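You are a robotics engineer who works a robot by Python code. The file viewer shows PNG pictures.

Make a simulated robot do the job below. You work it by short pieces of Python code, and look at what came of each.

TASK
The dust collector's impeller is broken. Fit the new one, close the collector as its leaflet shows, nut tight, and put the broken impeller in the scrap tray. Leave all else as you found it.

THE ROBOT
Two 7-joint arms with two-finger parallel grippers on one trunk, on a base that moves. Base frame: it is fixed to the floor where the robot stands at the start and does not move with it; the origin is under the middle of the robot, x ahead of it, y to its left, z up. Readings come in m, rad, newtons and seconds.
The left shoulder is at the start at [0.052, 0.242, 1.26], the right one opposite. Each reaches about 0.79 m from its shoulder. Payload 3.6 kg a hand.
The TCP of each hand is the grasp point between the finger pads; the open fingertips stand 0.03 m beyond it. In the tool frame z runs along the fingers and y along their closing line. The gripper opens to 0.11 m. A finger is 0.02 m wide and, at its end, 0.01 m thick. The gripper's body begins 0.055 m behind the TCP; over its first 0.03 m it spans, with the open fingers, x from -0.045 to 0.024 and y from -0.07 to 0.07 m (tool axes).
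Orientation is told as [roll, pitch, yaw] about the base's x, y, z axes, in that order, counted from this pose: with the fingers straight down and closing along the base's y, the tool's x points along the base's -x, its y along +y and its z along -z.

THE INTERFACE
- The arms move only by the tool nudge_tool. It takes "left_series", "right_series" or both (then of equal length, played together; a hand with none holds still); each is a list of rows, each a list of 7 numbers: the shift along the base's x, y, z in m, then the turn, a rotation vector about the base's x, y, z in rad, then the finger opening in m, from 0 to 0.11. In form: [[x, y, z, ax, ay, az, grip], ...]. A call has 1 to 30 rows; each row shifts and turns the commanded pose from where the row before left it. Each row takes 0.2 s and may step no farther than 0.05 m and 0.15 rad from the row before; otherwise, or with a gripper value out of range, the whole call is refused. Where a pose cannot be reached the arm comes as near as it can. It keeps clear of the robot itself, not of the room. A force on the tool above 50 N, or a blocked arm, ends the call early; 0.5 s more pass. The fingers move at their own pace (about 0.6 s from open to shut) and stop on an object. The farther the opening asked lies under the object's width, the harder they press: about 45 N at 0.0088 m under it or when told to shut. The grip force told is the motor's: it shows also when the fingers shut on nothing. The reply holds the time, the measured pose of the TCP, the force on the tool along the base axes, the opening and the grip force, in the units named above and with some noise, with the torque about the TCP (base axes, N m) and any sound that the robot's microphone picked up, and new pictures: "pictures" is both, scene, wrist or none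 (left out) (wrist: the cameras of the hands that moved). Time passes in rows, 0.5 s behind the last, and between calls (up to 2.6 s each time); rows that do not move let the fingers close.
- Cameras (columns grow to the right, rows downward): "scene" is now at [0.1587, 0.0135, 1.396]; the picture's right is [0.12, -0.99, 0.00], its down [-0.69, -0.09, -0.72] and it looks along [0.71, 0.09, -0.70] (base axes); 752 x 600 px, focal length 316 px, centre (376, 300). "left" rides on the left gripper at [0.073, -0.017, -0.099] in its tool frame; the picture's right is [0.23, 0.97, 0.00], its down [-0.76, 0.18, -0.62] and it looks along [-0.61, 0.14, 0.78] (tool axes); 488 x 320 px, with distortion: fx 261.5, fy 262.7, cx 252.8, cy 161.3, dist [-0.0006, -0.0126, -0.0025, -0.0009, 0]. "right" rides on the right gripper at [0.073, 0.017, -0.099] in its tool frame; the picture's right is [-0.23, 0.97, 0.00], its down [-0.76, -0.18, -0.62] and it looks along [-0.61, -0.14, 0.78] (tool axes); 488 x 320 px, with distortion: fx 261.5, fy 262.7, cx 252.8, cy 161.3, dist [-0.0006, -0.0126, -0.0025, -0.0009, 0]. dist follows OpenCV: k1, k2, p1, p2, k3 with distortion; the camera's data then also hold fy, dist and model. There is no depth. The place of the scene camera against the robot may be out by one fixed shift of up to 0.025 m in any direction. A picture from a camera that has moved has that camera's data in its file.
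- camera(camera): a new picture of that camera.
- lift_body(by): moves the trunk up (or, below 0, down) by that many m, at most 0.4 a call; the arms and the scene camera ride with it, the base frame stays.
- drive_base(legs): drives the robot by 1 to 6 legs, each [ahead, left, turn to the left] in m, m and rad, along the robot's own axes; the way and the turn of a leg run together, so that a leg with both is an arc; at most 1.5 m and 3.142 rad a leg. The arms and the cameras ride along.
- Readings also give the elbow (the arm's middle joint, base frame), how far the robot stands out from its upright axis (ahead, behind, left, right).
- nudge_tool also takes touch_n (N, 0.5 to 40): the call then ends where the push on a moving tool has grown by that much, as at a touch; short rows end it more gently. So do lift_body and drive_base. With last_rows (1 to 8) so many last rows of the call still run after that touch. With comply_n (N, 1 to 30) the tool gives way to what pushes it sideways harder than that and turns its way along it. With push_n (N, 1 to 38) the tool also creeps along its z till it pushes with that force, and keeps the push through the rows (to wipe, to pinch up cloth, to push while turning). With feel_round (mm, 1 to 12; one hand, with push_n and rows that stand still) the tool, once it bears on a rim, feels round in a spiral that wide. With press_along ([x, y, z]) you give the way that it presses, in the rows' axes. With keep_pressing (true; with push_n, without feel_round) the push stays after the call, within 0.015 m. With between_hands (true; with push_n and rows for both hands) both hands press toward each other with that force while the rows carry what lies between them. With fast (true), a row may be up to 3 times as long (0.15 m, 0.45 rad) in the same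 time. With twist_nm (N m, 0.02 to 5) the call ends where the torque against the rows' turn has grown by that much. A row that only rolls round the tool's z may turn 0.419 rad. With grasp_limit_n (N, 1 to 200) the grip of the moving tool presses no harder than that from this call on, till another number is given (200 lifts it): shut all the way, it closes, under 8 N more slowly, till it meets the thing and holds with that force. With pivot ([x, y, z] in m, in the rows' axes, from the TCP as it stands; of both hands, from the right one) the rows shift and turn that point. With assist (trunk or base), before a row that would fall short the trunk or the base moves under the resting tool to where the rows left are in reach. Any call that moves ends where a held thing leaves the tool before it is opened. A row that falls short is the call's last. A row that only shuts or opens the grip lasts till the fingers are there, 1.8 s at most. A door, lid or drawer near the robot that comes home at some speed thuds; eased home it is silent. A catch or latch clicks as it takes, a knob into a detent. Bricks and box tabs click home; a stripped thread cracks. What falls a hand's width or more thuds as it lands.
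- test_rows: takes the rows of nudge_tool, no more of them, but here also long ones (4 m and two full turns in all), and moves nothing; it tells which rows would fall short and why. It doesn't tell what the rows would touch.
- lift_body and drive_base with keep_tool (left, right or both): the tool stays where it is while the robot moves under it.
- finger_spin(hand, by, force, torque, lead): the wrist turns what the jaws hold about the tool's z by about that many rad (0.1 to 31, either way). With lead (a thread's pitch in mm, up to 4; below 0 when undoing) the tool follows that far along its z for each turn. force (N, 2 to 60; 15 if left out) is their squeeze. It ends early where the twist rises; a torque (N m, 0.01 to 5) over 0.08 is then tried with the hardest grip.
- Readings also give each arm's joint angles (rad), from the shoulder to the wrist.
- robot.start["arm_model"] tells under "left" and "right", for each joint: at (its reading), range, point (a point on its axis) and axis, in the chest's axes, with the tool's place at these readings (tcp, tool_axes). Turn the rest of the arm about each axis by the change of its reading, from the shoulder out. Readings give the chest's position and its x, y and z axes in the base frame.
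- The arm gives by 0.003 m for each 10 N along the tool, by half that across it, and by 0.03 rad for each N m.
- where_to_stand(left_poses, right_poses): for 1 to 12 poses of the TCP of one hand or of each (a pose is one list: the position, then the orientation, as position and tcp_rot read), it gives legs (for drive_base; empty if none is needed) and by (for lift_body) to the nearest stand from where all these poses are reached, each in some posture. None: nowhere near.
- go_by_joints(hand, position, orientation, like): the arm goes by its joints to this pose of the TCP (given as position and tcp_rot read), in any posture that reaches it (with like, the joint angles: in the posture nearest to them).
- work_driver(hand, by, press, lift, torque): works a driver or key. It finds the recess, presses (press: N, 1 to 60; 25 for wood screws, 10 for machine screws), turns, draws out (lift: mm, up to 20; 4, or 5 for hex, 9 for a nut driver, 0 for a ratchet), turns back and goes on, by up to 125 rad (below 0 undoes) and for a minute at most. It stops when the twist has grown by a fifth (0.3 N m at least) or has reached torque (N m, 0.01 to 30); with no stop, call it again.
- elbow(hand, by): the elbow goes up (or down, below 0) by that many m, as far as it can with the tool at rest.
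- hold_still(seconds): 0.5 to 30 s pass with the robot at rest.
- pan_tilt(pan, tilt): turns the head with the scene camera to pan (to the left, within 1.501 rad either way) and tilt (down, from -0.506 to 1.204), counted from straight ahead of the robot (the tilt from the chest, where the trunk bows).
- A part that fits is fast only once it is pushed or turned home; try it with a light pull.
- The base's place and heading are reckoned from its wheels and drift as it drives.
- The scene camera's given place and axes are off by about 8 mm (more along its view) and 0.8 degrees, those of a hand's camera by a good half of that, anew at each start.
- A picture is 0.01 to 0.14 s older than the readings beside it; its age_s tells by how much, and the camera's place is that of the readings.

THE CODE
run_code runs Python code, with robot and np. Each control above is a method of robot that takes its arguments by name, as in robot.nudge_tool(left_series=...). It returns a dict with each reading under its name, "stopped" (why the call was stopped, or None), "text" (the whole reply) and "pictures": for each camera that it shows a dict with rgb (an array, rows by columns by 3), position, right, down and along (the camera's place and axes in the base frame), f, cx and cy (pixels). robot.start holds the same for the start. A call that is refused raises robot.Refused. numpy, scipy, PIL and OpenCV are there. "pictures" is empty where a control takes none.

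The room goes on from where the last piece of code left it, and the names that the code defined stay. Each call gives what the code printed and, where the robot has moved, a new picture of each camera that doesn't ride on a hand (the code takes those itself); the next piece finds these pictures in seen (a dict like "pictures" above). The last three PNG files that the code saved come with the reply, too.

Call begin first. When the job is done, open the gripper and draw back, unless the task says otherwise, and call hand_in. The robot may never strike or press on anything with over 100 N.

Request:
begin()

```text
The code runs in /workdir/runs/start0.
t: 0.0
left_position: [0.4065, 0.2267, 1.013]
left_tcp_rot: [-0.001, -0.001, 0.0]
left_force: [0.3, -0.2, -0.1]
left_ft_torque: [0.02, -0.01, 0.01]
left_grip_width: 0.1101
left_finger_force: 0.0
left_joint angles: [1.204, 0.899, -1.208, 2.059, 2.039, -2.096, 1.81]
left_elbow: [0.2528, 0.4706, 1.1737]
right_position: [0.3874, -0.1407, 0.9654]
right_tcp_rot: [0.001, 0.003, 0.001]
right_force: [-0.3, -0.3, 0.2]
right_ft_torque: [0.0, -0.02, -0.04]
right_grip_width: 0.1101
right_finger_force: 0.0
right_joint angles: [1.609, 0.653, -1.864, 2.039, -2.213, 1.55, -2.18]
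right_elbow: [0.3174, -0.4089, 1.2398]
trunk travel left (down, up): [-0.375, 0.388]
robot x, y, heading: [-0.0007, 0.0009, 0.002]
stands out: [0.462, 0.27, 0.539, 0.477]
chest position: [0.0331, -0.001, 1.2616]
chest axes: [[0.996, 0.0, -0.0891], [0.0, 1.0, 0.0], [0.0891, 0.0, 0.996]]
head pan, tilt: [0.126, 0.768]
at 0 s; pictures: scene
```

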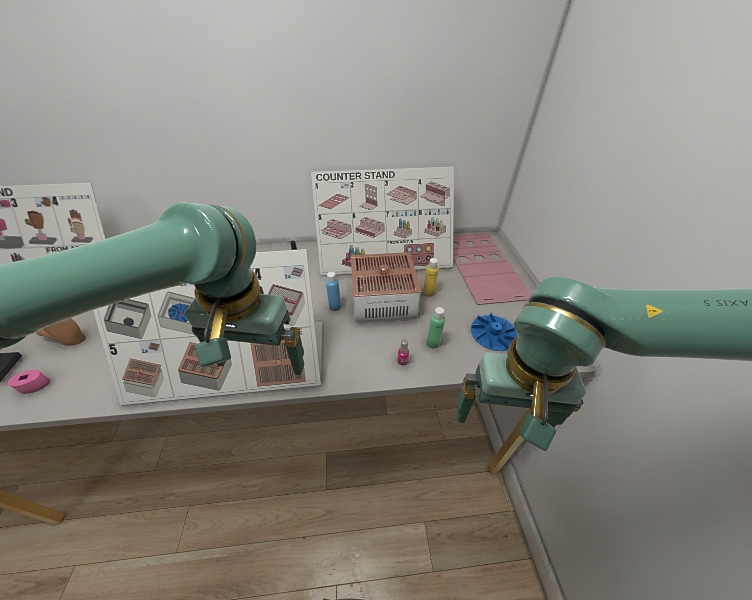

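```python
from PIL import Image
import cv2, json
def save(p,name,scale=1,crop=None):
    im=p['rgb'] if isinstance(p,dict) else p
    im=np.asarray(im).astype(np.uint8)
    if crop: im=im[crop[1]:crop[3],crop[0]:crop[2]]
    if scale!=1: im=cv2.resize(im,None,fx=scale,fy=scale,interpolation=cv2.INTER_CUBIC)
    Image.fromarray(im).save(name)
print(robot.start.keys())
print(robot.start['arm_model'])
s=robot.start['pictures']['scene']
print({k:v for k,v in s.items() if k!='rgb'})
save(s,'a.png',3,(280,150,620,420))
l=robot.camera(camera='left'); r=robot.camera(camera='right')
print(l['text'])
save(l['pictures']['left'],'l.png',2); save(r['pictures']['right'],'r.png',2)
```

```text
dict_keys(['stopped', 'text', 't', 'left_position', 'left_tcp_rot', 'left_force', 'left_ft_torque', 'left_grip_width', 'left_finger_force', 'left_joint angles', 'left_elbow', 'right_position', 'right_tcp_rot', 'right_force', 'right_ft_torque', 'right_grip_width', 'right_finger_force', 'right_joint angles', 'right_elbow', 'trunk travel left (down, up)', 'robot x, y, heading', 'stands out', 'chest position', 'chest axes', 'head pan, tilt', 'pictures', 'arm_model'])
{'left': {'at': [1.2041, 0.89832, -1.20847, 2.06001, 2.0382, -2.09649, 1.81078], 'range': [[-1.15192, 2.96706], [-0.40143, 2.56563], [-2.56563, 2.56563], [0.03491, 2.51327], [-2.86234, 2.86234], [-2.86234, 2.86234], [-3.00197, 3.00197]], 'point': [[0.0194, 0.1736, 0.0002], [0.0194, 0.2417, 0.0002], [0.0738, 0.3149, -0.0206], [0.2245, 0.4687, -0.0673], [0.2912, 0.3996, -0.0568], [0.3777, 0.2269, -0.0244], [0.3826, 0.2269, -0.0792]], 'axis': [[0.0, -1.0, 0.0], [0.358, 0.0, 0.9337], [-0.5817, -0.7823, 0.223], [-0.0758, -0.2208, -0.9724], [-0.4416, 0.8818, -0.1658], [-0.8824, 0.205, 0.4235], [-0.0888, -0.0001, 0.9961]], 'slides': [False, False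, False, False, False, False, False], 'tcp': [0.3946, 0.227, -0.2136], 'tool_axes': [[-0.9961, -0.0009, -0.0888], [-0.0009, 1.0, 0.0001], [0.0888, 0.0001, -0.9961]]}, 'right': {'at': [1.6085, 0.6524, -1.86419, 2.03802, -2.2136, 1.55055, -2.18061], 'range': [[-1.15192, 2.96706], [-0.40143, 2.56563], [-2.56563, 2.56563], [0.03491, 2.51327], [-2.86234, 2.86234], [-2.86234, 2.86234], [-3.00197, 3.00197]], 'point': [[0.0194, -0.1737, 0.0002], [0.0194, -0.2418, 0.0002], [0.0937, -0.2986, 0.003], [0.2844, -0.409, 0.0019], [0.3285, -0.327, -0.024], [0.362, -0.1405, -0.0734], [0.3669, -0.1405, -0.1281]], 'axis': [[0.0, -1.0, 0.0], [0.0382, 0.0, -0.9993], [0.794, -0.6071, 0.0303], [0.1389, 0.2298, 0.9633], [0.1707, 0.9526, -0.2518], [-0.6629, 0.4954, -0.5614], [0.0885, -0.0007, -0.9961]], 'slides': [False, False, False, False, False, False, False], 'tcp': [0.3788, -0.1406, -0.2626], 'tool_axes': [[-0.9961, -0.0002, -0.0885], [-0.0001, 1.0, -0.0007], [0.0885, -0.0007, -0.9961]]}}
{'position': array([0.1587, 0.0135, 1.396 ]), 'right': array([ 0.1246, -0.9922,  0.    ]), 'down': array([-0.6896, -0.0866, -0.719 ]), 'along': array([ 0.7134,  0.0896, -0.6951]), 'f': 315.6, 'cx': 376.0, 'cy': 300.0, 'age_s': 0.032}
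taken
at 0 s; pictures: a.png, l.png, r.png
```

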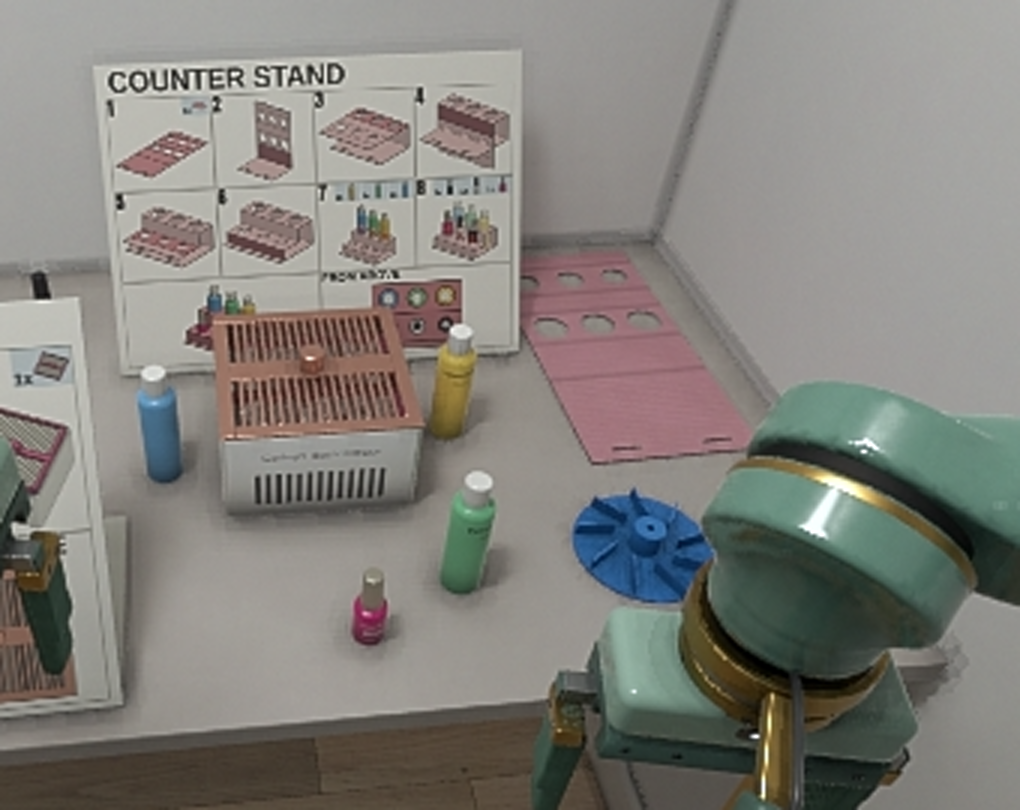

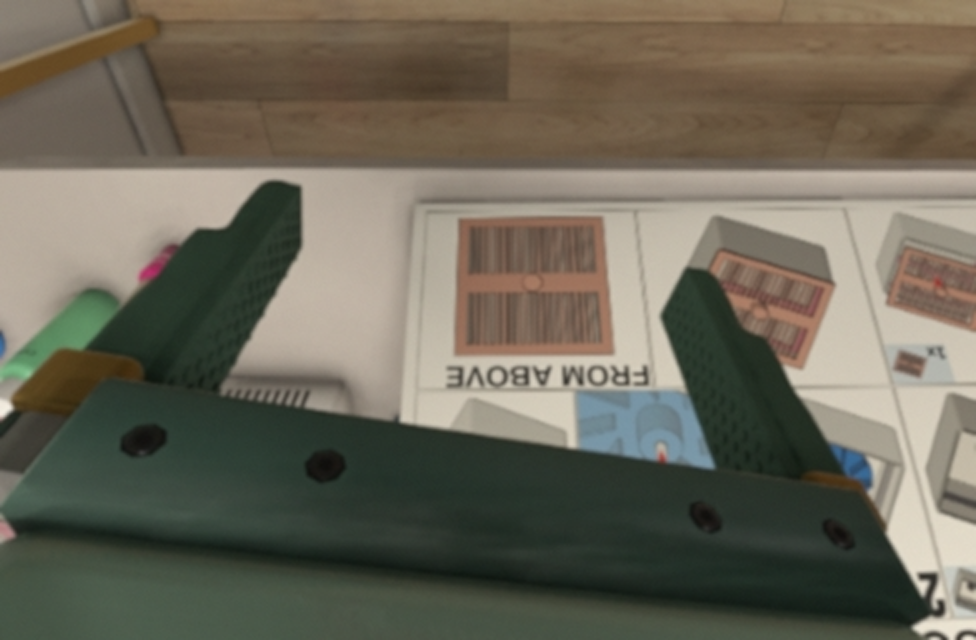

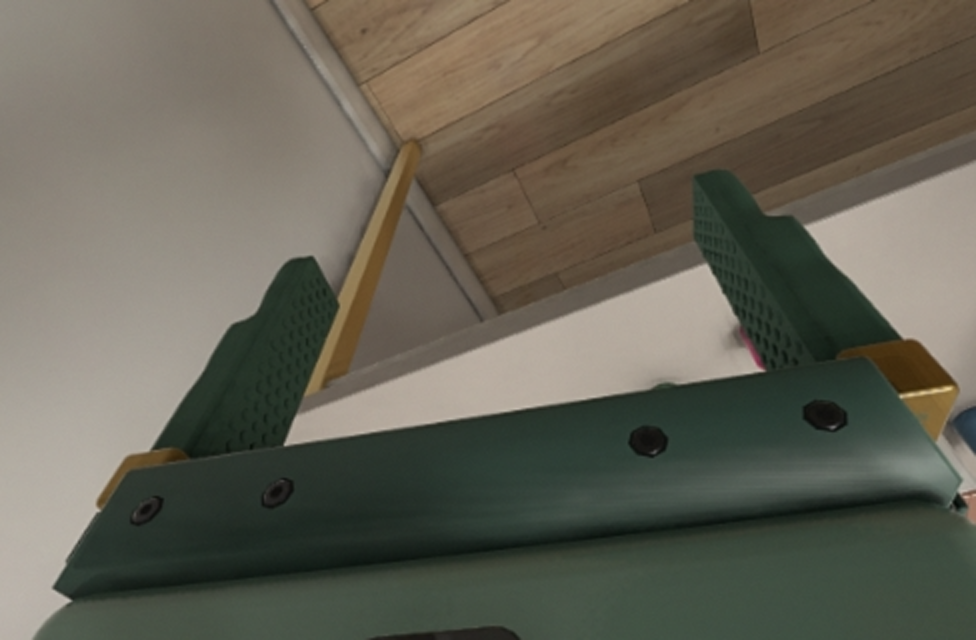

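```python
from scipy.spatial.transform import Rotation as Rot
def ray(p,u,v):
    if 'dist' in p and p.get('dist') is not None:
        K=np.array([[p['f'],0,p['cx']],[0,p.get('fy',p['f']),p['cy']],[0,0,1]])
        x,y=cv2.undistortPoints(np.array([[[u,v]]],float),K,np.array(p['dist'],float))[0,0]
    else:
        x=(u-p['cx'])/p['f']; y=(v-p['cy'])/p['f']
    d=np.array(p['along'])+x*np.array(p['right'])+y*np.array(p['down'])
    return np.array(p['position']),d/np.linalg.norm(d)
def onz(p,u,v,z):
    o,d=ray(p,u,v); return o+d*(z-o[2])/d[2]
def proj(p,X):
    X=np.array(X,float)-np.array(p['position'])
    c=np.array([X@np.array(p['right']),X@np.array(p['down']),X@np.array(p['along'])])
    if 'dist' in p and p.get('dist') is not None:
        K=np.array([[p['f'],0,p['cx']],[0,p.get('fy',p['f']),p['cy']],[0,0,1]])
        return cv2.projectPoints(c.reshape(1,1,3),np.zeros(3),np.zeros(3),K,np.array(p['dist'],float))[0][0,0]
    return np.array([p['cx']+p['f']*c[0]/c[2],p['cy']+p['f']*c[1]/c[2]])
def tri(obs):
    A=np.zeros((3,3));b=np.zeros(3)
    for p,u,v in obs:
        o,d=ray(p,u,v);M=np.eye(3)-np.outer(d,d);A+=M;b+=M@o
    X=np.linalg.solve(A,b)
    return X,[np.round(proj(p,X)-np.array([u,v]),1) for p,u,v in obs]
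L0=l['pictures']['left'];R0=r['pictures']['right'];S0=s
print({k:v for k,v in L0.items() if k!='rgb'})
# polish bottle base, green base
print(tri([(S0,435,345),(L0,49,150)]))
for z in (0.7,0.75,0.8):
    print(z,onz(S0,404,362,z),onz(S0,387,320,z),onz(S0,440,387,z),onz(S0,499,230,z),onz(S0,493,333,z))
print(onz(S0,495,472,0),onz(S0,530,570,0))
t=robot.test_rows(left_series=[[-0.1,0.2,0.1,0,0,0,0.11]],right_series=[[-0.12,-0.1,0.1,0,0,0,0.11]])
print(t['text'])
```

```text
{'position': array([0.3344, 0.2097, 1.1123]), 'right': array([-0.2295,  0.9733,  0.0023]), 'down': array([0.7619, 0.1782, 0.6228]), 'along': array([ 0.6057,  0.1447, -0.7824]), 'f': 261.5, 'cx': 252.8, 'cy': 161.3, 'fy': 262.7, 'dist': array([-0.0006, -0.0126, -0.0025, -0.0009,  0.    ]), 'model': 'radial', 'age_s': 0.021}
(array([ 0.68009076, -0.07528709,  0.74245624]), [array([0. , 0.5]), array([-0. ,  0.7])])
0.7 [6.48844167e-01 6.50536864e-04 7.00000000e-01] [0.79209543 0.06004289 0.7       ] [ 0.58610654 -0.092056    0.7       ] [ 1.34755216 -0.34758909  0.7       ] [ 0.77988913 -0.24608204  0.7       ]
0.75 [0.61363266 0.00157363 0.75      ] [0.74659289 0.05669929 0.75      ] [ 0.55540205 -0.08447295  0.75      ] [ 1.26214611 -0.32164878  0.75      ] [ 0.73526348 -0.2274339   0.75      ]
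0.8 [0.57842115 0.00249672 0.8       ] [0.70109034 0.05335569 0.8       ] [ 0.52469755 -0.07688991  0.8       ] [ 1.17674006 -0.29570847  0.8       ] [ 0.69063782 -0.20878577  0.8       ]
[ 0.65259315 -0.41253053  0.        ] [ 3.55000690e-01 -4.85824949e-01 -2.22044605e-16]
right hand would fall short: row 1 (row 1: joint 4 at its end (1 is at the shoulder); short by 0.038 m and 0.0 rad; the last pose is in reach with the trunk moved by 0.1 m; with assist the robot looks for a place from which the rows are in reach)
at 0 s; pictures: scene
```

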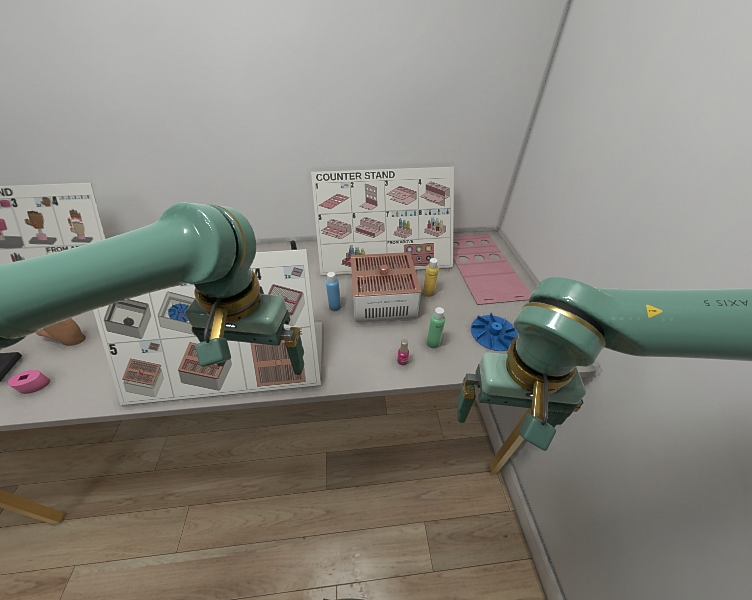

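```python
for u,v in [(0,425),(200,408),(455,385),(499,231),(300,240),(560,320)]:
    print((u,v),onz(S0,u,v,0.74).round(3))
for u,v in [(548,598),(525,540),(500,475),(486,425)]:
    print('floor',(u,v),onz(S0,u,v,0).round(3))
save(S0,'a.png',3,(430,340,752,600))
def rows(d=(0,0,0),rv=(0,0,0),g=0.11,step=0.04,rstep=0.12,n=None):
    d=np.array(d,float);rv=np.array(rv,float)
    if n is None: n=int(max(1,np.ceil(np.linalg.norm(d)/step),np.ceil(np.linalg.norm(rv)/rstep)))
    return [list(map(float,d/n))+list(map(float,rv/n))+[float(g)] for i in range(n)]
def brief(r,h=None):
    ks=['t','stopped']
    for hh in (['left','right'] if h is None else [h]):
        ks+=[hh+'_position',hh+'_tcp_rot',hh+'_force',hh+'_ft_torque',hh+'_grip_width',hh+'_finger_force',hh+'_elbow']
    print({k:(np.round(r[k],4).tolist() if not isinstance(r.get(k),(str,type(None))) else r.get(k)) for k in ks if k in r})
    extra={k:v for k,v in r.items() if k not in robot.start or k in('stands out',)}
    if extra: print(extra)
print(robot.test_rows(left_series=[[-0.08,0.25,0.0,0,0,0,0.11]])['text'])
```

```text
(0, 425) [0.354 0.842 0.74 ]
(200, 408) [0.443 0.441 0.74 ]
(455, 385) [ 0.571 -0.121  0.74 ]
(499, 231) [ 1.272 -0.326  0.74 ]
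(300, 240) [1.116 0.419 0.74 ]
(560, 320) [ 0.816 -0.424  0.74 ]
floor (548, 598) [ 0.291 -0.528  0.   ]
floor (525, 540) [ 0.437 -0.486  0.   ]
floor (500, 475) [ 0.644 -0.431  0.   ]
floor (486, 425) [ 0.848 -0.4    0.   ]
every row is in reach
at 0 s; pictures: scene, a.png
```

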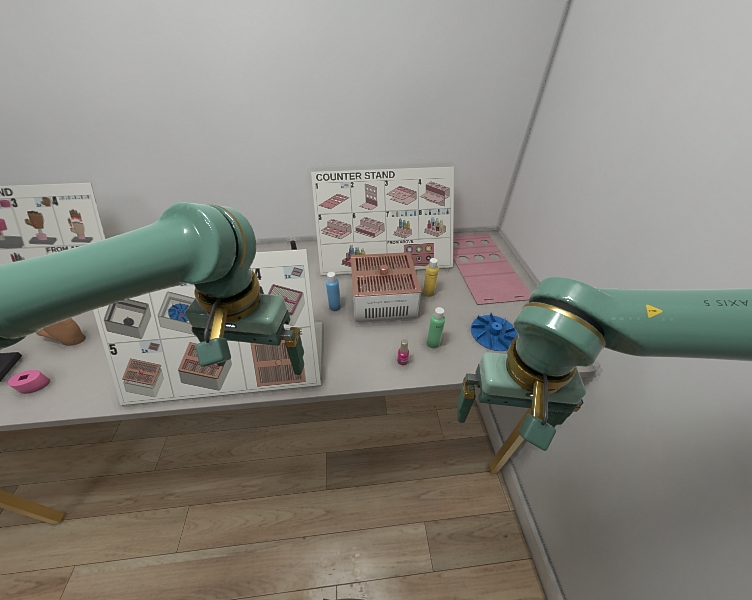

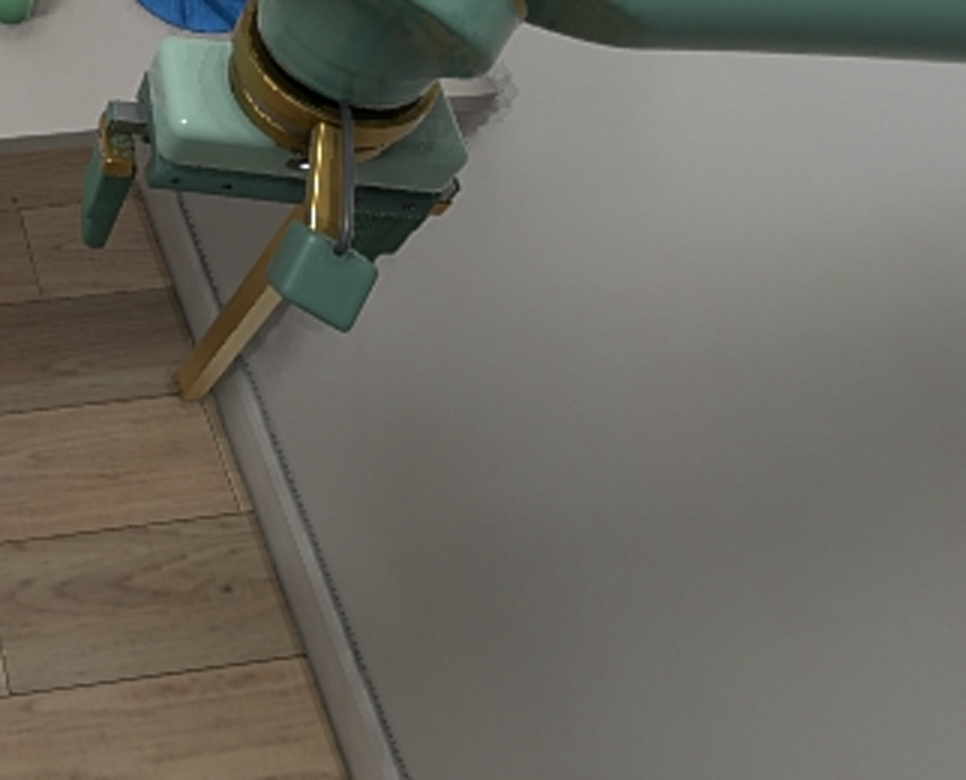

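```python
r=robot.nudge_tool(left_series=rows((-0.12,0.25,0.0)))
brief(r)
r=robot.pan_tilt(pan=0.5,tilt=0.75)
S1=r['pictures']['scene']
save(S1,'a.png',1)
```

```text
{'t': 2.0, 'stopped': None, 'left_position': [0.2868, 0.478, 1.0134], 'left_tcp_rot': [-0.003, 0.001, 0.002], 'left_force': [0.3, -0.3, 0.1], 'left_ft_torque': [0.04, 0.0, 0.01], 'left_grip_width': 0.1101, 'left_finger_force': 0.0, 'left_elbow': [0.0264, 0.5483, 1.3036], 'right_position': [0.3875, -0.1408, 0.9654], 'right_tcp_rot': [0.001, 0.003, 0.001], 'right_force': [0.6, -0.5, -0.4], 'right_ft_torque': [0.0, 0.01, 0.02], 'right_grip_width': 0.1101, 'right_finger_force': 0.0, 'right_elbow': [0.3174, -0.4089, 1.2398]}
{"left joints allow a turn about the tool's z of": [3.84, -2.269], 'stands out': [0.446, 0.27, 0.615, 0.477]}
at 3 s; pictures: scene, a.png
```

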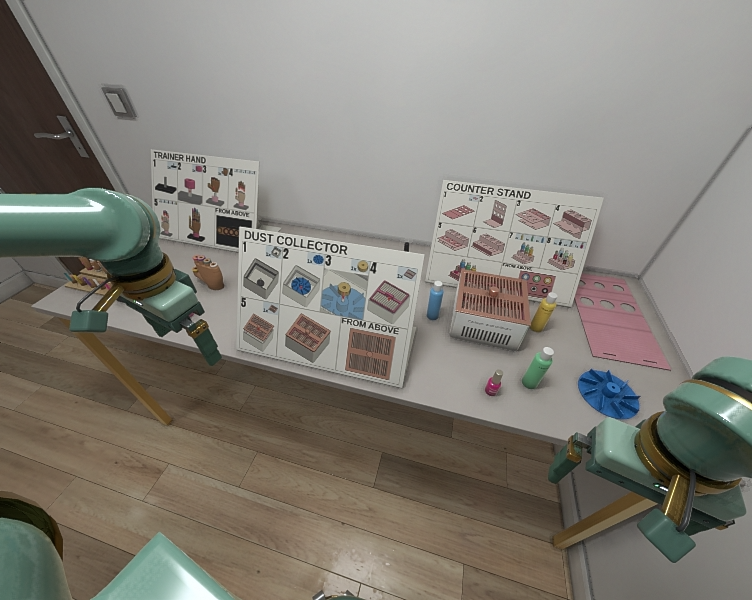

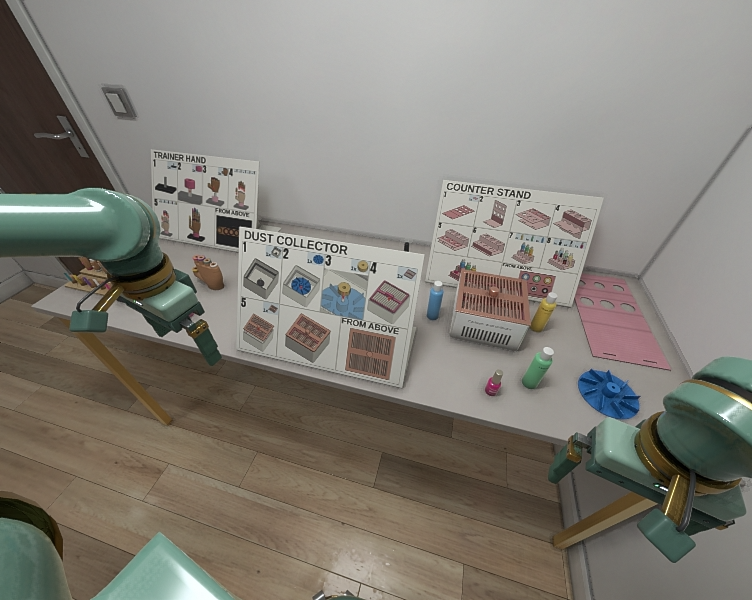

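```python
save(S1,'a.png',5,(228,215,430,395))
save(S1,'b.png',4,(20,140,280,330))
print(onz(S1,238,351,0.74),onz(S1,402,388,0.74),onz(S1,407,245,0.74))
print(tri([(S0,309,250),(S1,423,253)]),tri([(S0,293,241),(S1,407,243)]))
```

```text
[0.42264356 0.61150335 0.74      ] [0.52841836 0.19051554 0.74      ] [1.08625963 0.43171069 0.74      ]
(array([0.86122113, 0.29049909, 0.8850035 ]), [array([-0.1, -0.5]), array([-0.1,  0.5])]) (array([1.03947855, 0.41298108, 0.78345696]), [array([0. , 0.6]), array([ 0.2, -0.6])])
at 3 s; pictures: a.png, b.png
```

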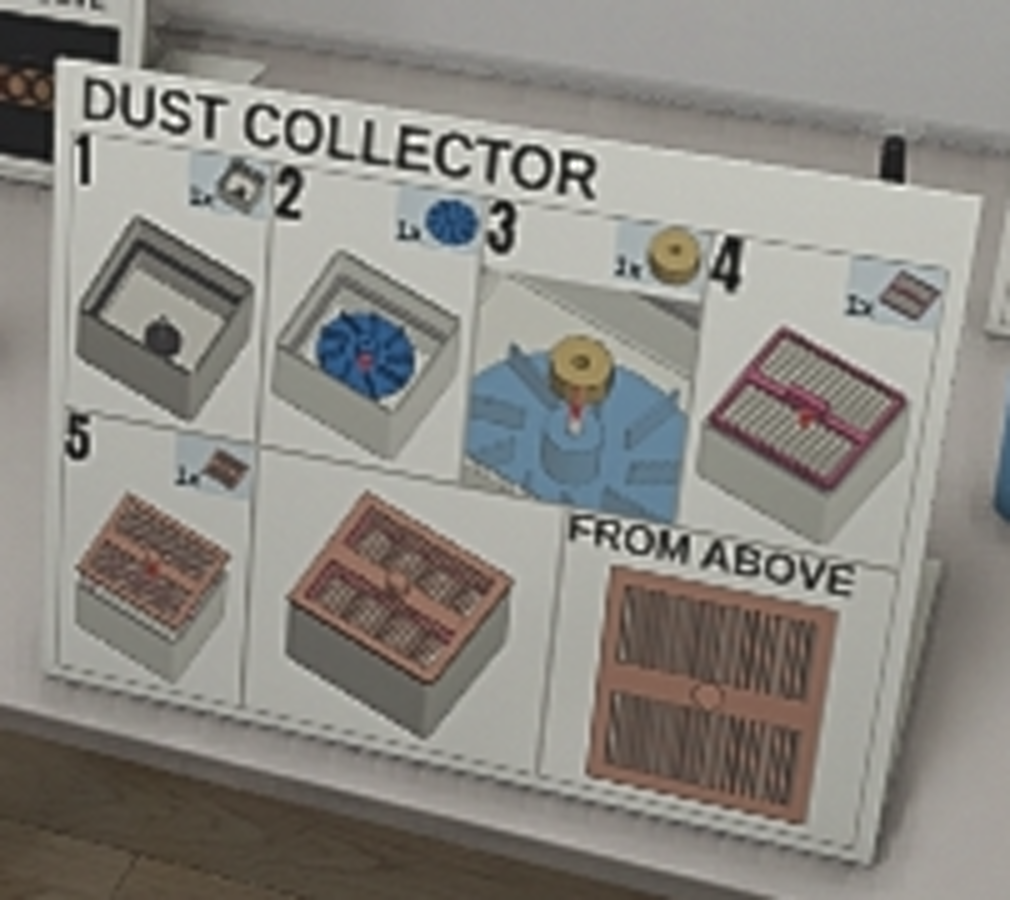

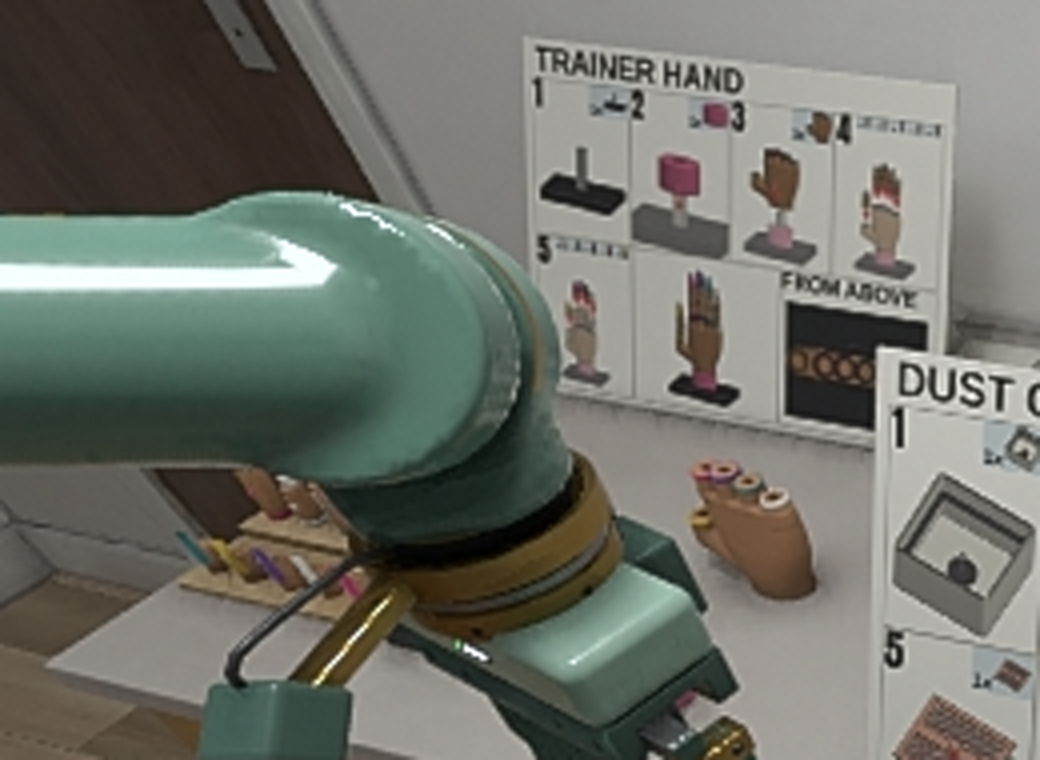

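```python
r=robot.lift_body(by=0.25); brief(r)
r=robot.drive_base(legs=[[0,0.04,0.222]]); brief(r); print(r['robot x, y, heading'],r['chest position'])
r=robot.pan_tilt(pan=0.0,tilt=0.85)
S2=r['pictures']['scene']
print({k:v for k,v in S2.items() if k!='rgb'})
```

```text
{'t': 7.2, 'stopped': None, 'left_position': [0.2874, 0.4774, 1.2616], 'left_tcp_rot': [-0.001, 0.001, 0.0], 'left_force': [0.1, -0.2, 0.0], 'left_ft_torque': [0.0, -0.03, 0.02], 'left_grip_width': 0.1101, 'left_finger_force': 0.0, 'left_elbow': [0.0291, 0.5539, 1.5588], 'right_position': [0.3879, -0.1392, 1.2151], 'right_tcp_rot': [-0.001, 0.003, 0.001], 'right_force': [-0.9, 0.4, 0.1], 'right_ft_torque': [-0.01, 0.02, -0.03], 'right_grip_width': 0.1101, 'right_finger_force': 0.0, 'right_elbow': [0.2961, -0.3938, 1.5164]}
{'stands out': [0.447, 0.27, 0.618, 0.463]}
{'t': 8.8, 'stopped': None, 'left_position': [0.1696, 0.5707, 1.2623], 'left_tcp_rot': [0.0, 0.001, 0.223], 'left_force': [-0.3, -0.1, 0.3], 'left_ft_torque': [-0.03, 0.0, 0.02], 'left_grip_width': 0.1101, 'left_finger_force': 0.1, 'left_elbow': [-0.0997, 0.5859, 1.5626], 'right_position': [0.4031, -0.01, 1.2158], 'right_tcp_rot': [-0.001, 0.001, 0.225], 'right_force': [0.4, 0.9, -0.4], 'right_ft_torque': [-0.03, -0.02, -0.01], 'right_grip_width': 0.1101, 'right_finger_force': 0.1, 'right_elbow': [0.3734, -0.2766, 1.5145]}
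{'stands out': [0.446, 0.286, 0.619, 0.462]}
[-0.0051, 0.0414, 0.223] [-0.0026, 0.0422, 1.5089]
{'position': array([0.1068, 0.0655, 1.6371]), 'right': array([ 2.198e-01, -9.755e-01,  1.000e-04]), 'down': array([-0.7329, -0.1652, -0.66  ]), 'along': array([ 0.6439,  0.145 , -0.7513]), 'f': 315.6, 'cx': 376.0, 'cy': 300.0, 'age_s': 0.03}
at 10 s; pictures: scene
```

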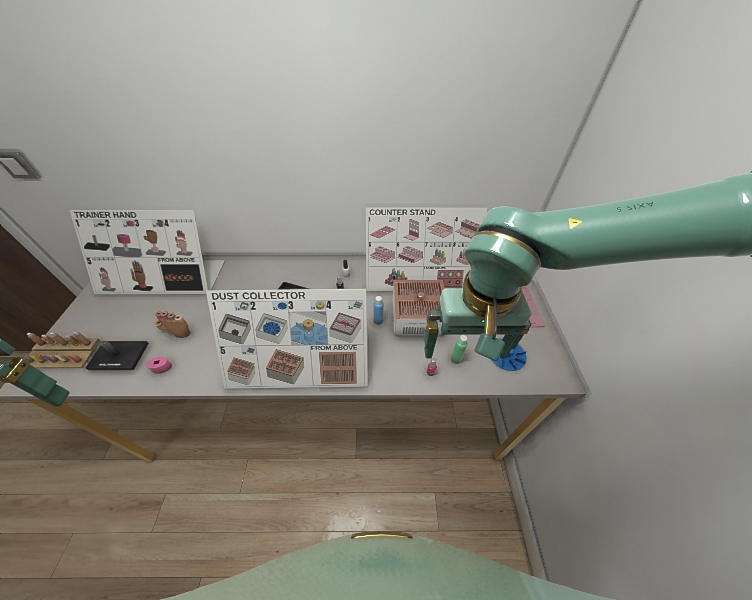

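```python
save(S2,'a.png',5,(200,230,400,330))
r=robot.pan_tilt(pan=1.3,tilt=0.6)
S3=r['pictures']['scene']
save(S3,'b.png',1)
r=robot.pan_tilt(pan=0.0,tilt=0.85)
```

```text
at 14 s; pictures: scene, a.png, b.png
```

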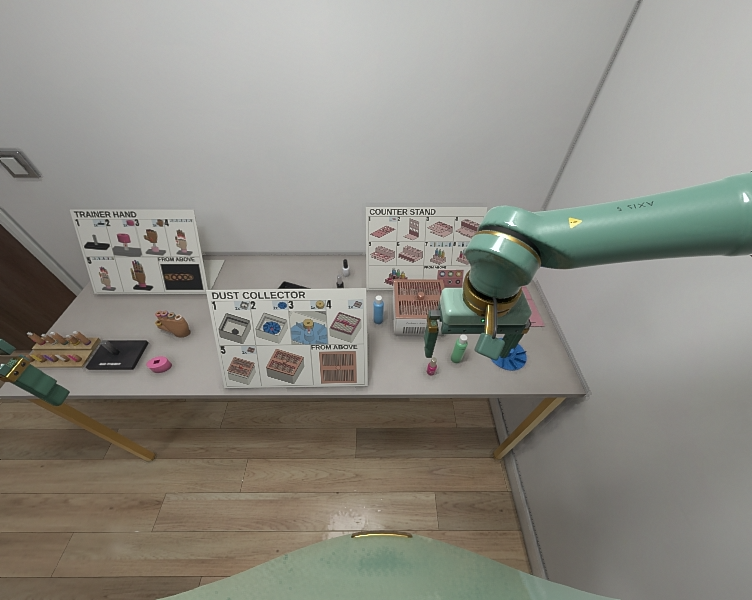

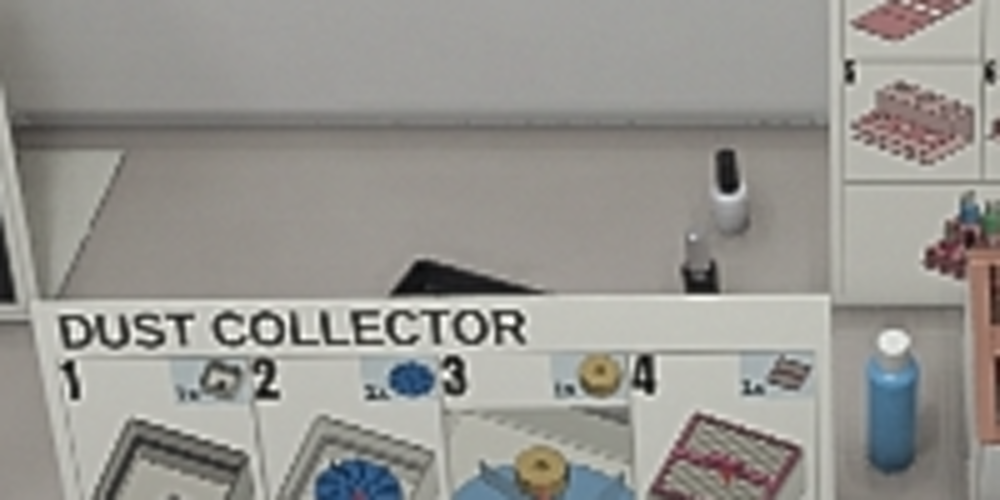

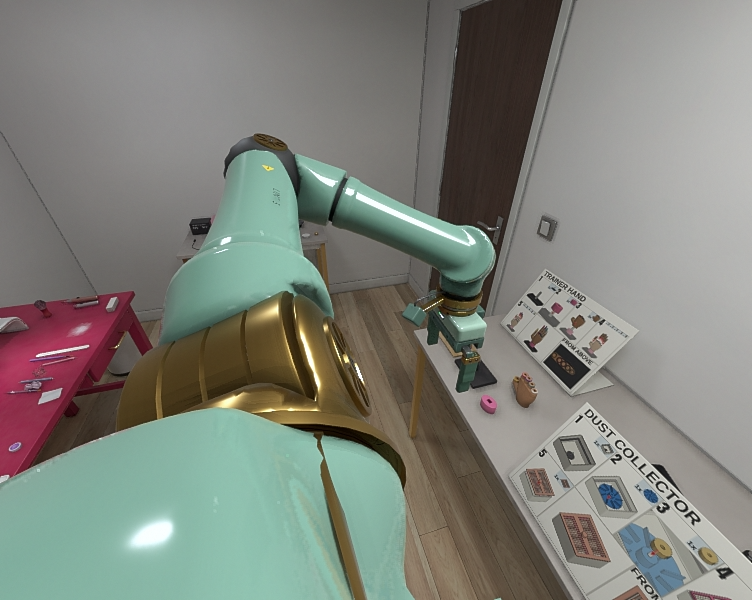

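```python
TH=0.222
RZ=Rot.from_rotvec([0,0,TH]).as_matrix()
def W(X): return RZ@np.array(X,float)      # room -> base
def Rm(x): return RZ.T@np.array(x,float)   # base -> room
for nm,a,b in [('leaf TL',(239,227),(206,290)),('leaf TR',(424,254),(366,289)),('leaf BL',(237,350),(221,388)),('leaf BR',(402,387),(368,387)),('cs TL',(444,180),(365,207)),('polishtop',(498,371),(433,361)),('green top',(548,350),(464,337))]:
    X,e=tri([(S1,*a),(S2,*b)]); print(nm,Rm(X).round(3),e)
print('tray',Rm(onz(S2,284,282,0.76)).round(3),Rm(onz(S2,309,288,0.76)).round(3))
R_DOWN=np.array([[-1,0,0],[0,1,0],[0,0,-1.]])
def tcpR(rot):  # tool axes (columns) in base
    return Rot.from_euler('xyz',rot).as_matrix()@R_DOWN
state={}
def upd(r):
    state.update({k:v for k,v in r.items() if k not in('pictures','text')}); return r
upd(r)
print(state['left_position'],Rm(state['left_position']))
```

```text
leaf TL [0.683 0.488 1.032] [array([ 1.3, -0.6]), array([-1. ,  0.8])]
leaf TR [0.687 0.068 1.033] [array([ 0.9, -0. ]), array([-0.6,  0.1])]
leaf BL [0.558 0.519 0.725] [array([0., 0.]), array([0., 0.])]
leaf BR [0.526 0.064 0.796] [array([ 0.7, -0.1]), array([-0.5,  0.2])]
cs TL [1.091 0.078 1.023] [array([-0.2,  0. ]), array([ 0.1, -0. ])]
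polishtop [ 0.573 -0.118  0.862] [array([0.6, 0.2]), array([-0.5, -0.1])]
green top [ 0.648 -0.216  0.871] [array([0.7, 0.3]), array([-0.5, -0.2])]
tray [0.983 0.398 0.76 ] [0.95  0.296 0.76 ]
[0.1701, 0.5695, 1.2619] [0.29131865 0.51807114 1.2619    ]
at 14 s; pictures: none, as the robot has not moved
```

```python
def pose(X,yaw=0,pitch=0): return list(map(float,W(X)))+[0.0,float(pitch),float(TH+yaw)]
r=robot.where_to_stand(right_poses=[pose((0.79,-0.127,0.8)),pose((0.79,-0.127,0.98)),pose((0.68,-0.39,0.78))]); print(r['text'])
r=robot.where_to_stand(left_poses=[pose((0.88,0.33,0.8)),pose((0.88,0.33,1.1))]); print(r['text'])
r=robot.pan_tilt(pan=0.0,tilt=1.2); upd(r)
```

```text
legs: [[0.225, 0.0, 0.0]]
by: -0.4
legs: [[0.375, 0.075, 0.0]]
by: -0.3
at 15 s; pictures: scene
```

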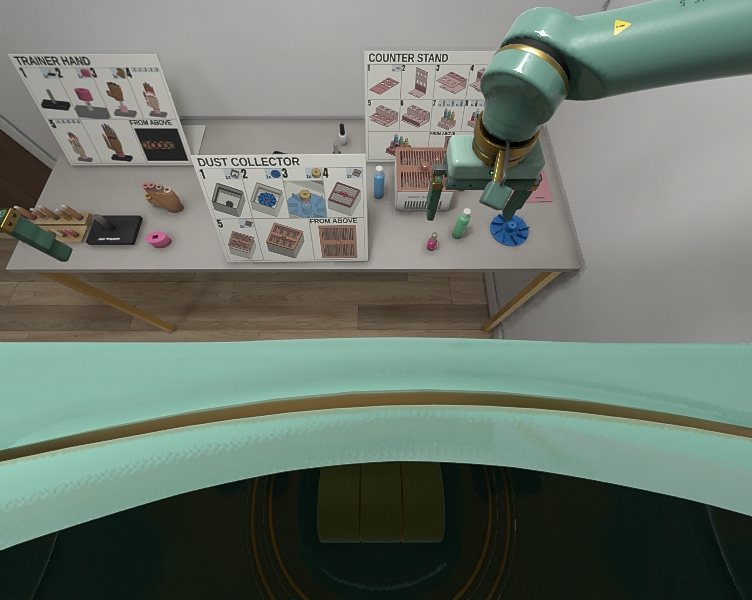

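```python
r=robot.drive_base(legs=[[0.22,0.0,0.0]],touch_n=10); upd(r); brief(r); print(r['robot x, y, heading'],r['chest position'])
r=robot.pan_tilt(pan=0.2,tilt=0.95); upd(r)
S4=r['pictures']['scene']
save(S4,'a.png',4,(250,170,500,350))
```

```text
{'t': 19.9, 'stopped': None, 'left_position': [0.3806, 0.6195, 1.2634], 'left_tcp_rot': [0.0, 0.003, 0.227], 'left_force': [0.9, -0.4, 0.3], 'left_ft_torque': [0.02, 0.01, -0.01], 'left_grip_width': 0.1101, 'left_finger_force': 0.2, 'left_elbow': [0.1087, 0.6334, 1.5622], 'right_position': [0.6164, 0.04, 1.2161], 'right_tcp_rot': [-0.002, 0.002, 0.227], 'right_force': [0.5, 0.1, 0.1], 'right_ft_torque': [-0.02, -0.02, 0.04], 'right_grip_width': 0.1101, 'right_finger_force': 0.0, 'right_elbow': [0.5858, -0.2281, 1.5133]}
{'stands out': [0.446, 0.308, 0.617, 0.463]}
[0.2084, 0.0896, 0.223] [0.2094, 0.0897, 1.5101]
at 21 s; pictures: scene, a.png
```

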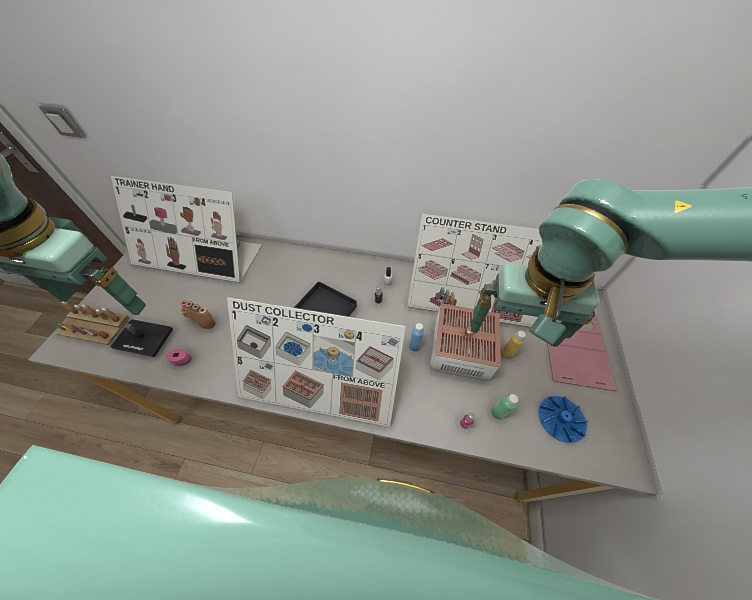

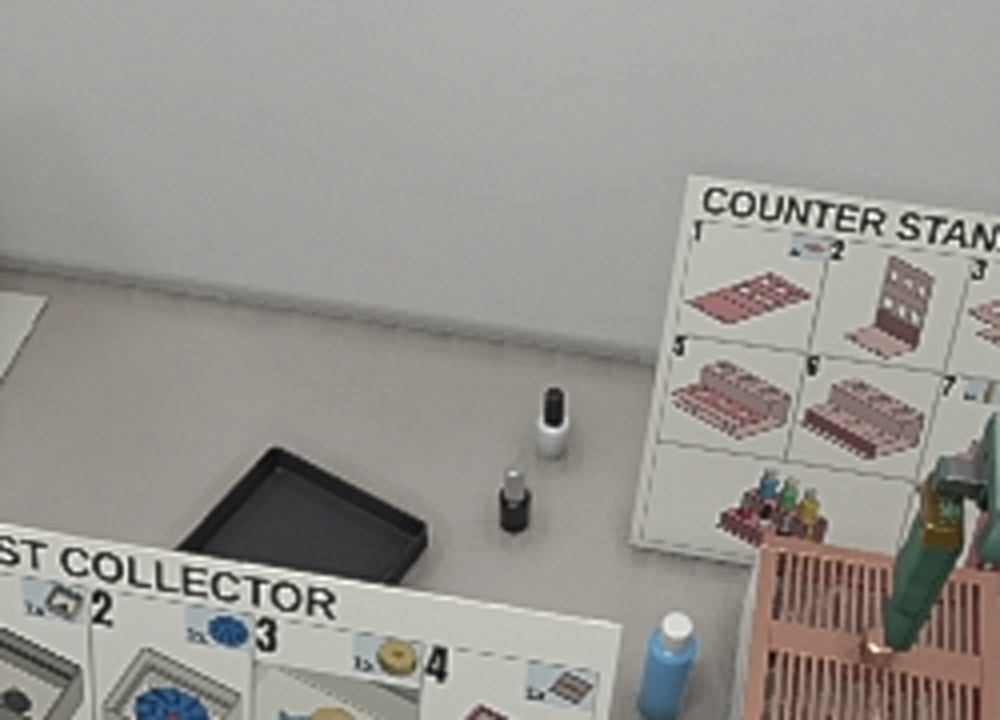

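```python
def goto_rows(h,X=None,Rt=None,g=None,step=0.04,rstep=0.12,n=None,room=True):
    p=np.array(state[h+'_position']); Rc=tcpR(state[h+'_tcp_rot'])
    d=np.zeros(3) if X is None else (W(X) if room else np.array(X))-p
    rv=np.zeros(3) if Rt is None else Rot.from_matrix(Rt@Rc.T).as_rotvec()
    return rows(d,rv,grip[h] if g is None else g,step,rstep,n)
grip={'left':0.11,'right':0.11}
def RT(yaw=0,pitch=0,roll=0):  # room-relative orientation: tool yaw, then pitch about room Y, roll about room X
    return RZ@Rot.from_rotvec([roll,0,0]).as_matrix()@Rot.from_rotvec([0,pitch,0]).as_matrix()@Rot.from_rotvec([0,0,yaw]).as_matrix()@R_DOWN
def show(r,h):
    print('t %.1f'%r['t'],'stop:',r['stopped'],'| P',Rm(r[h+'_position']).round(4),'rot',np.round(np.array(r[h+'_tcp_rot'])-[0,0,TH],3),'F',Rm(r[h+'_force']).round(1),'T',Rm(r[h+'_ft_torque']).round(2),'w',r[h+'_grip_width'],'ff',r[h+'_finger_force'],'elb',Rm(r[h+'_elbow']).round(3),'out',r.get('stands out'))
    ex={k:v for k,v in r.items() if k not in robot.start and 'joints allow' not in k}
    if ex: print('   ',ex)
def mv(h,X=None,Rt=None,g=None,step=0.04,rstep=0.12,n=None,test=True,**kw):
    if g is not None: grip[h]=g
    rs=goto_rows(h,X,Rt,g,step,rstep,n)
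    if test:
        t=robot.test_rows(**{h+'_series':rs})['text']
        if 'every row is in reach' not in t:
            print('NOT MOVED:',t); raise RuntimeError('reach')
    for i in range(0,len(rs),30):
        r=robot.nudge_tool(**{h+'_series':rs[i:i+30]},**kw); upd(r)
        if r['stopped']: break
    show(r,h); return r
def cam(c): return robot.camera(camera=c)['pictures'][c]
def saveh(p,name,scale=2,crop=None):  # hand camera, turned upright
    im=p['rgb']
    if crop: im=im[crop[1]:crop[3],crop[0]:crop[2]]
    save(im[::-1,::-1],name,scale)
r=mv('left',(0.72,0.35,1.25),RT())
L1=cam('left'); R1=cam('right')
save(L1,'a.png',2); save(R1,'b.png',2)
```

```text
t 23.1 stop: None | P [0.7174 0.3494 1.2486] rot [0.    0.003 0.005] F [ 0.4  0.2 -0.4] T [ 0.02 -0.01 -0.01] w 0.1101 ff 0.0 elb [0.462 0.464 1.378] out [0.549, 0.308, 0.503, 0.463]
at 23 s; pictures: scene, a.png, b.png
```

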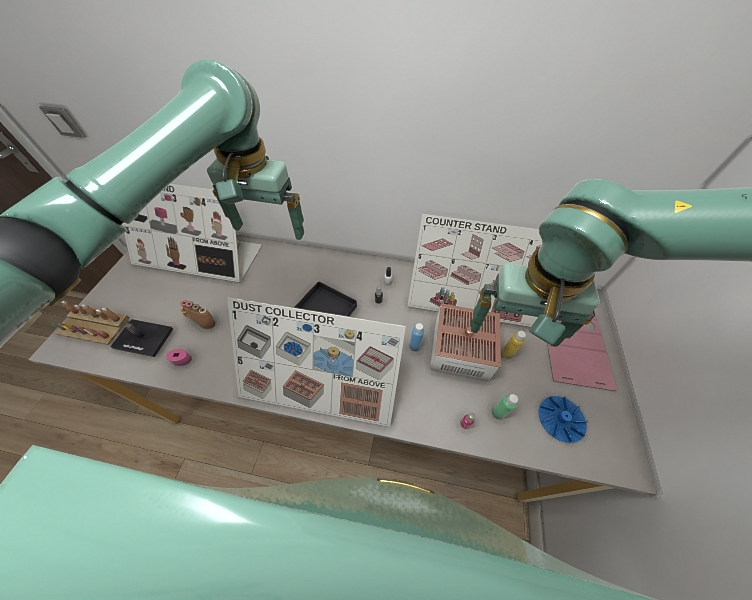

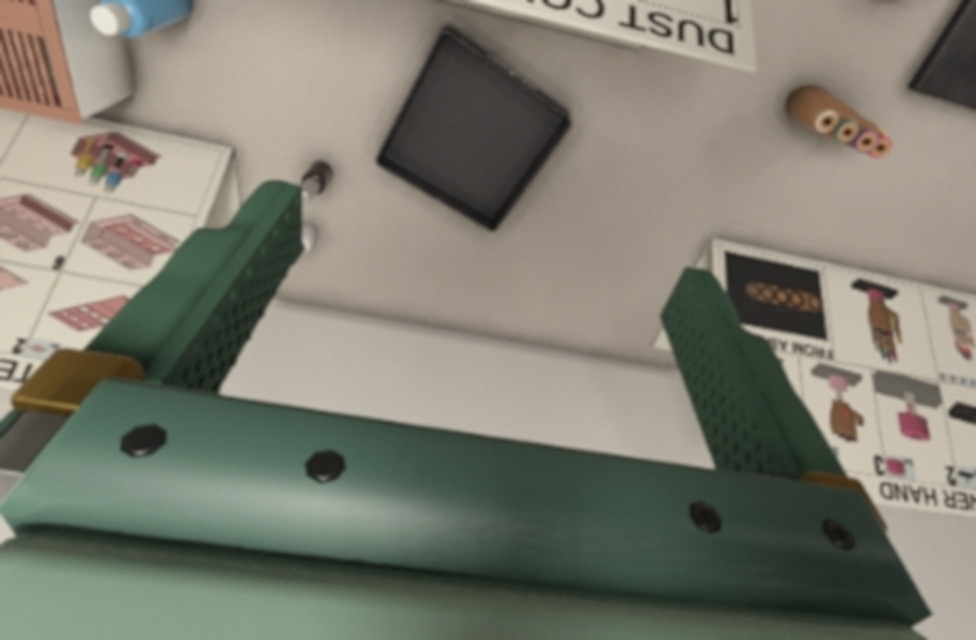

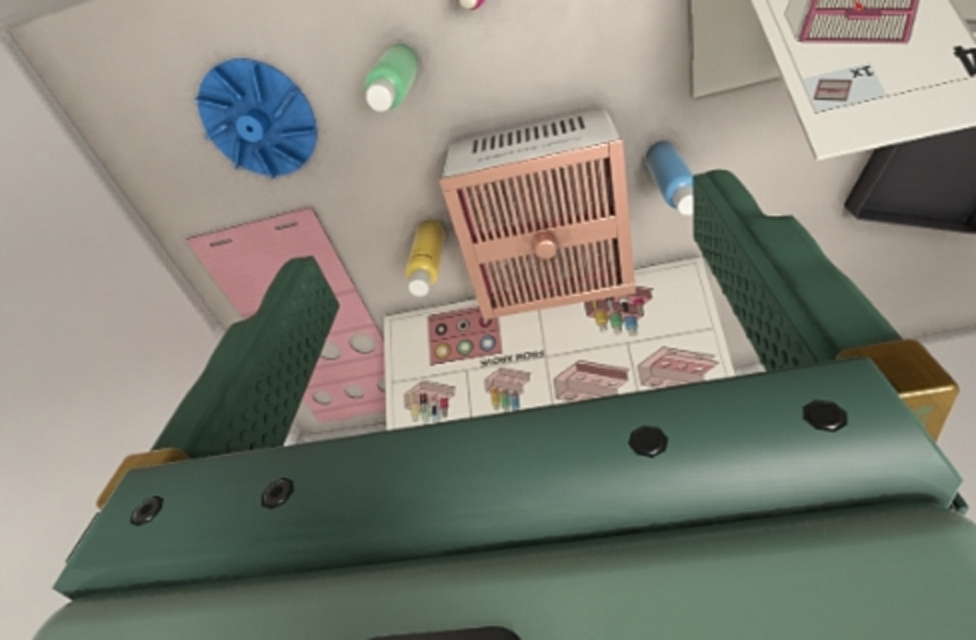

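```python
def ortho(p,z,X0,X1,Y0,Y1,res=0.001,grid=0.05):
    Xs=np.arange(X1,X0,-res);Ys=np.arange(Y1,Y0,-res)
    XX,YY=np.meshgrid(Xs,Ys,indexing='ij')
    P=np.stack([XX,YY,np.full_like(XX,z)],-1)@RZ.T-np.array(p['position'])
    c=np.stack([P@np.array(p['right']),P@np.array(p['down']),P@np.array(p['along'])],-1)
    x=c[...,0]/c[...,2];y=c[...,1]/c[...,2]
    if p.get('dist') is not None:
        k1,k2,p1,p2,k3=p['dist'];r2=x*x+y*y;f=1+k1*r2+k2*r2**2+k3*r2**3
        x,y=x*f+2*p1*x*y+p2*(r2+2*x*x),y*f+p1*(r2+2*y*y)+2*p2*x*y
        x=np.where(r2>2.5,99,x)
    u=p['cx']+p['f']*x;v=p['cy']+p.get('fy',p['f'])*y
    u=np.where(c[...,2]>0,u,-10)
    im=cv2.remap(np.ascontiguousarray(p['rgb']).astype(np.uint8),u.astype(np.float32),v.astype(np.float32),cv2.INTER_CUBIC)
    if grid:
        ov=im.copy()
        for gx in np.arange(np.ceil(X0/grid)*grid,X1,grid):
            i=int(round((X1-gx)/res));cv2.line(ov,(0,i),(im.shape[1],i),(255,255,0),1)
        for gy in np.arange(np.ceil(Y0/grid)*grid,Y1,grid):
            j=int(round((Y1-gy)/res));cv2.line(ov,(j,0),(j,im.shape[0]),(255,255,0),1)
        im=cv2.addWeighted(im,0.7,ov,0.3,0)
        for gx in np.arange(np.ceil(X0/grid)*grid,X1,grid):
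            i=int(round((X1-gx)/res));cv2.putText(im,'%.3g'%round(gx,4),(2,i-2),0,0.4,(255,0,0),1)
        for gy in np.arange(np.ceil(Y0/grid)*grid,Y1,grid):
            j=int(round((Y1-gy)/res));cv2.putText(im,'%.3g'%round(gy,4),(j+2,12),0,0.4,(255,0,0),1)
    return im
save(L1,'c.png',8,(200,0,300,70))
r=mv('left',(0.47,0.62,1.30),RT())
r=mv('right',(0.66,-0.14,1.12),RT()); R2=cam('right')
save(R2,'b.png',2)
save(ortho(S4,0.74,0.45,1.25,-0.65,0.6,grid=0.1),'a.png')
```

```text
t 25.7 stop: None | P [0.4702 0.621  1.3025] rot [ 0.    -0.006 -0.003] F [0.5 0.9 1.3] T [ 0.02  0.01 -0.01] w 0.1101 ff 0.1 elb [0.212 0.574 1.62 ] out [0.446, 0.308, 0.649, 0.464]
t 26.9 stop: None | P [ 0.6603 -0.1418  1.118 ] rot [-0.002  0.002  0.005] F [-1.2 -0.4 -0.1] T [0.   0.   0.01] w 0.1101 ff 0.0 elb [ 0.519 -0.34   1.459] out [0.497, 0.308, 0.649, 0.462]
at 27 s; pictures: scene, c.png, b.png, a.png
```

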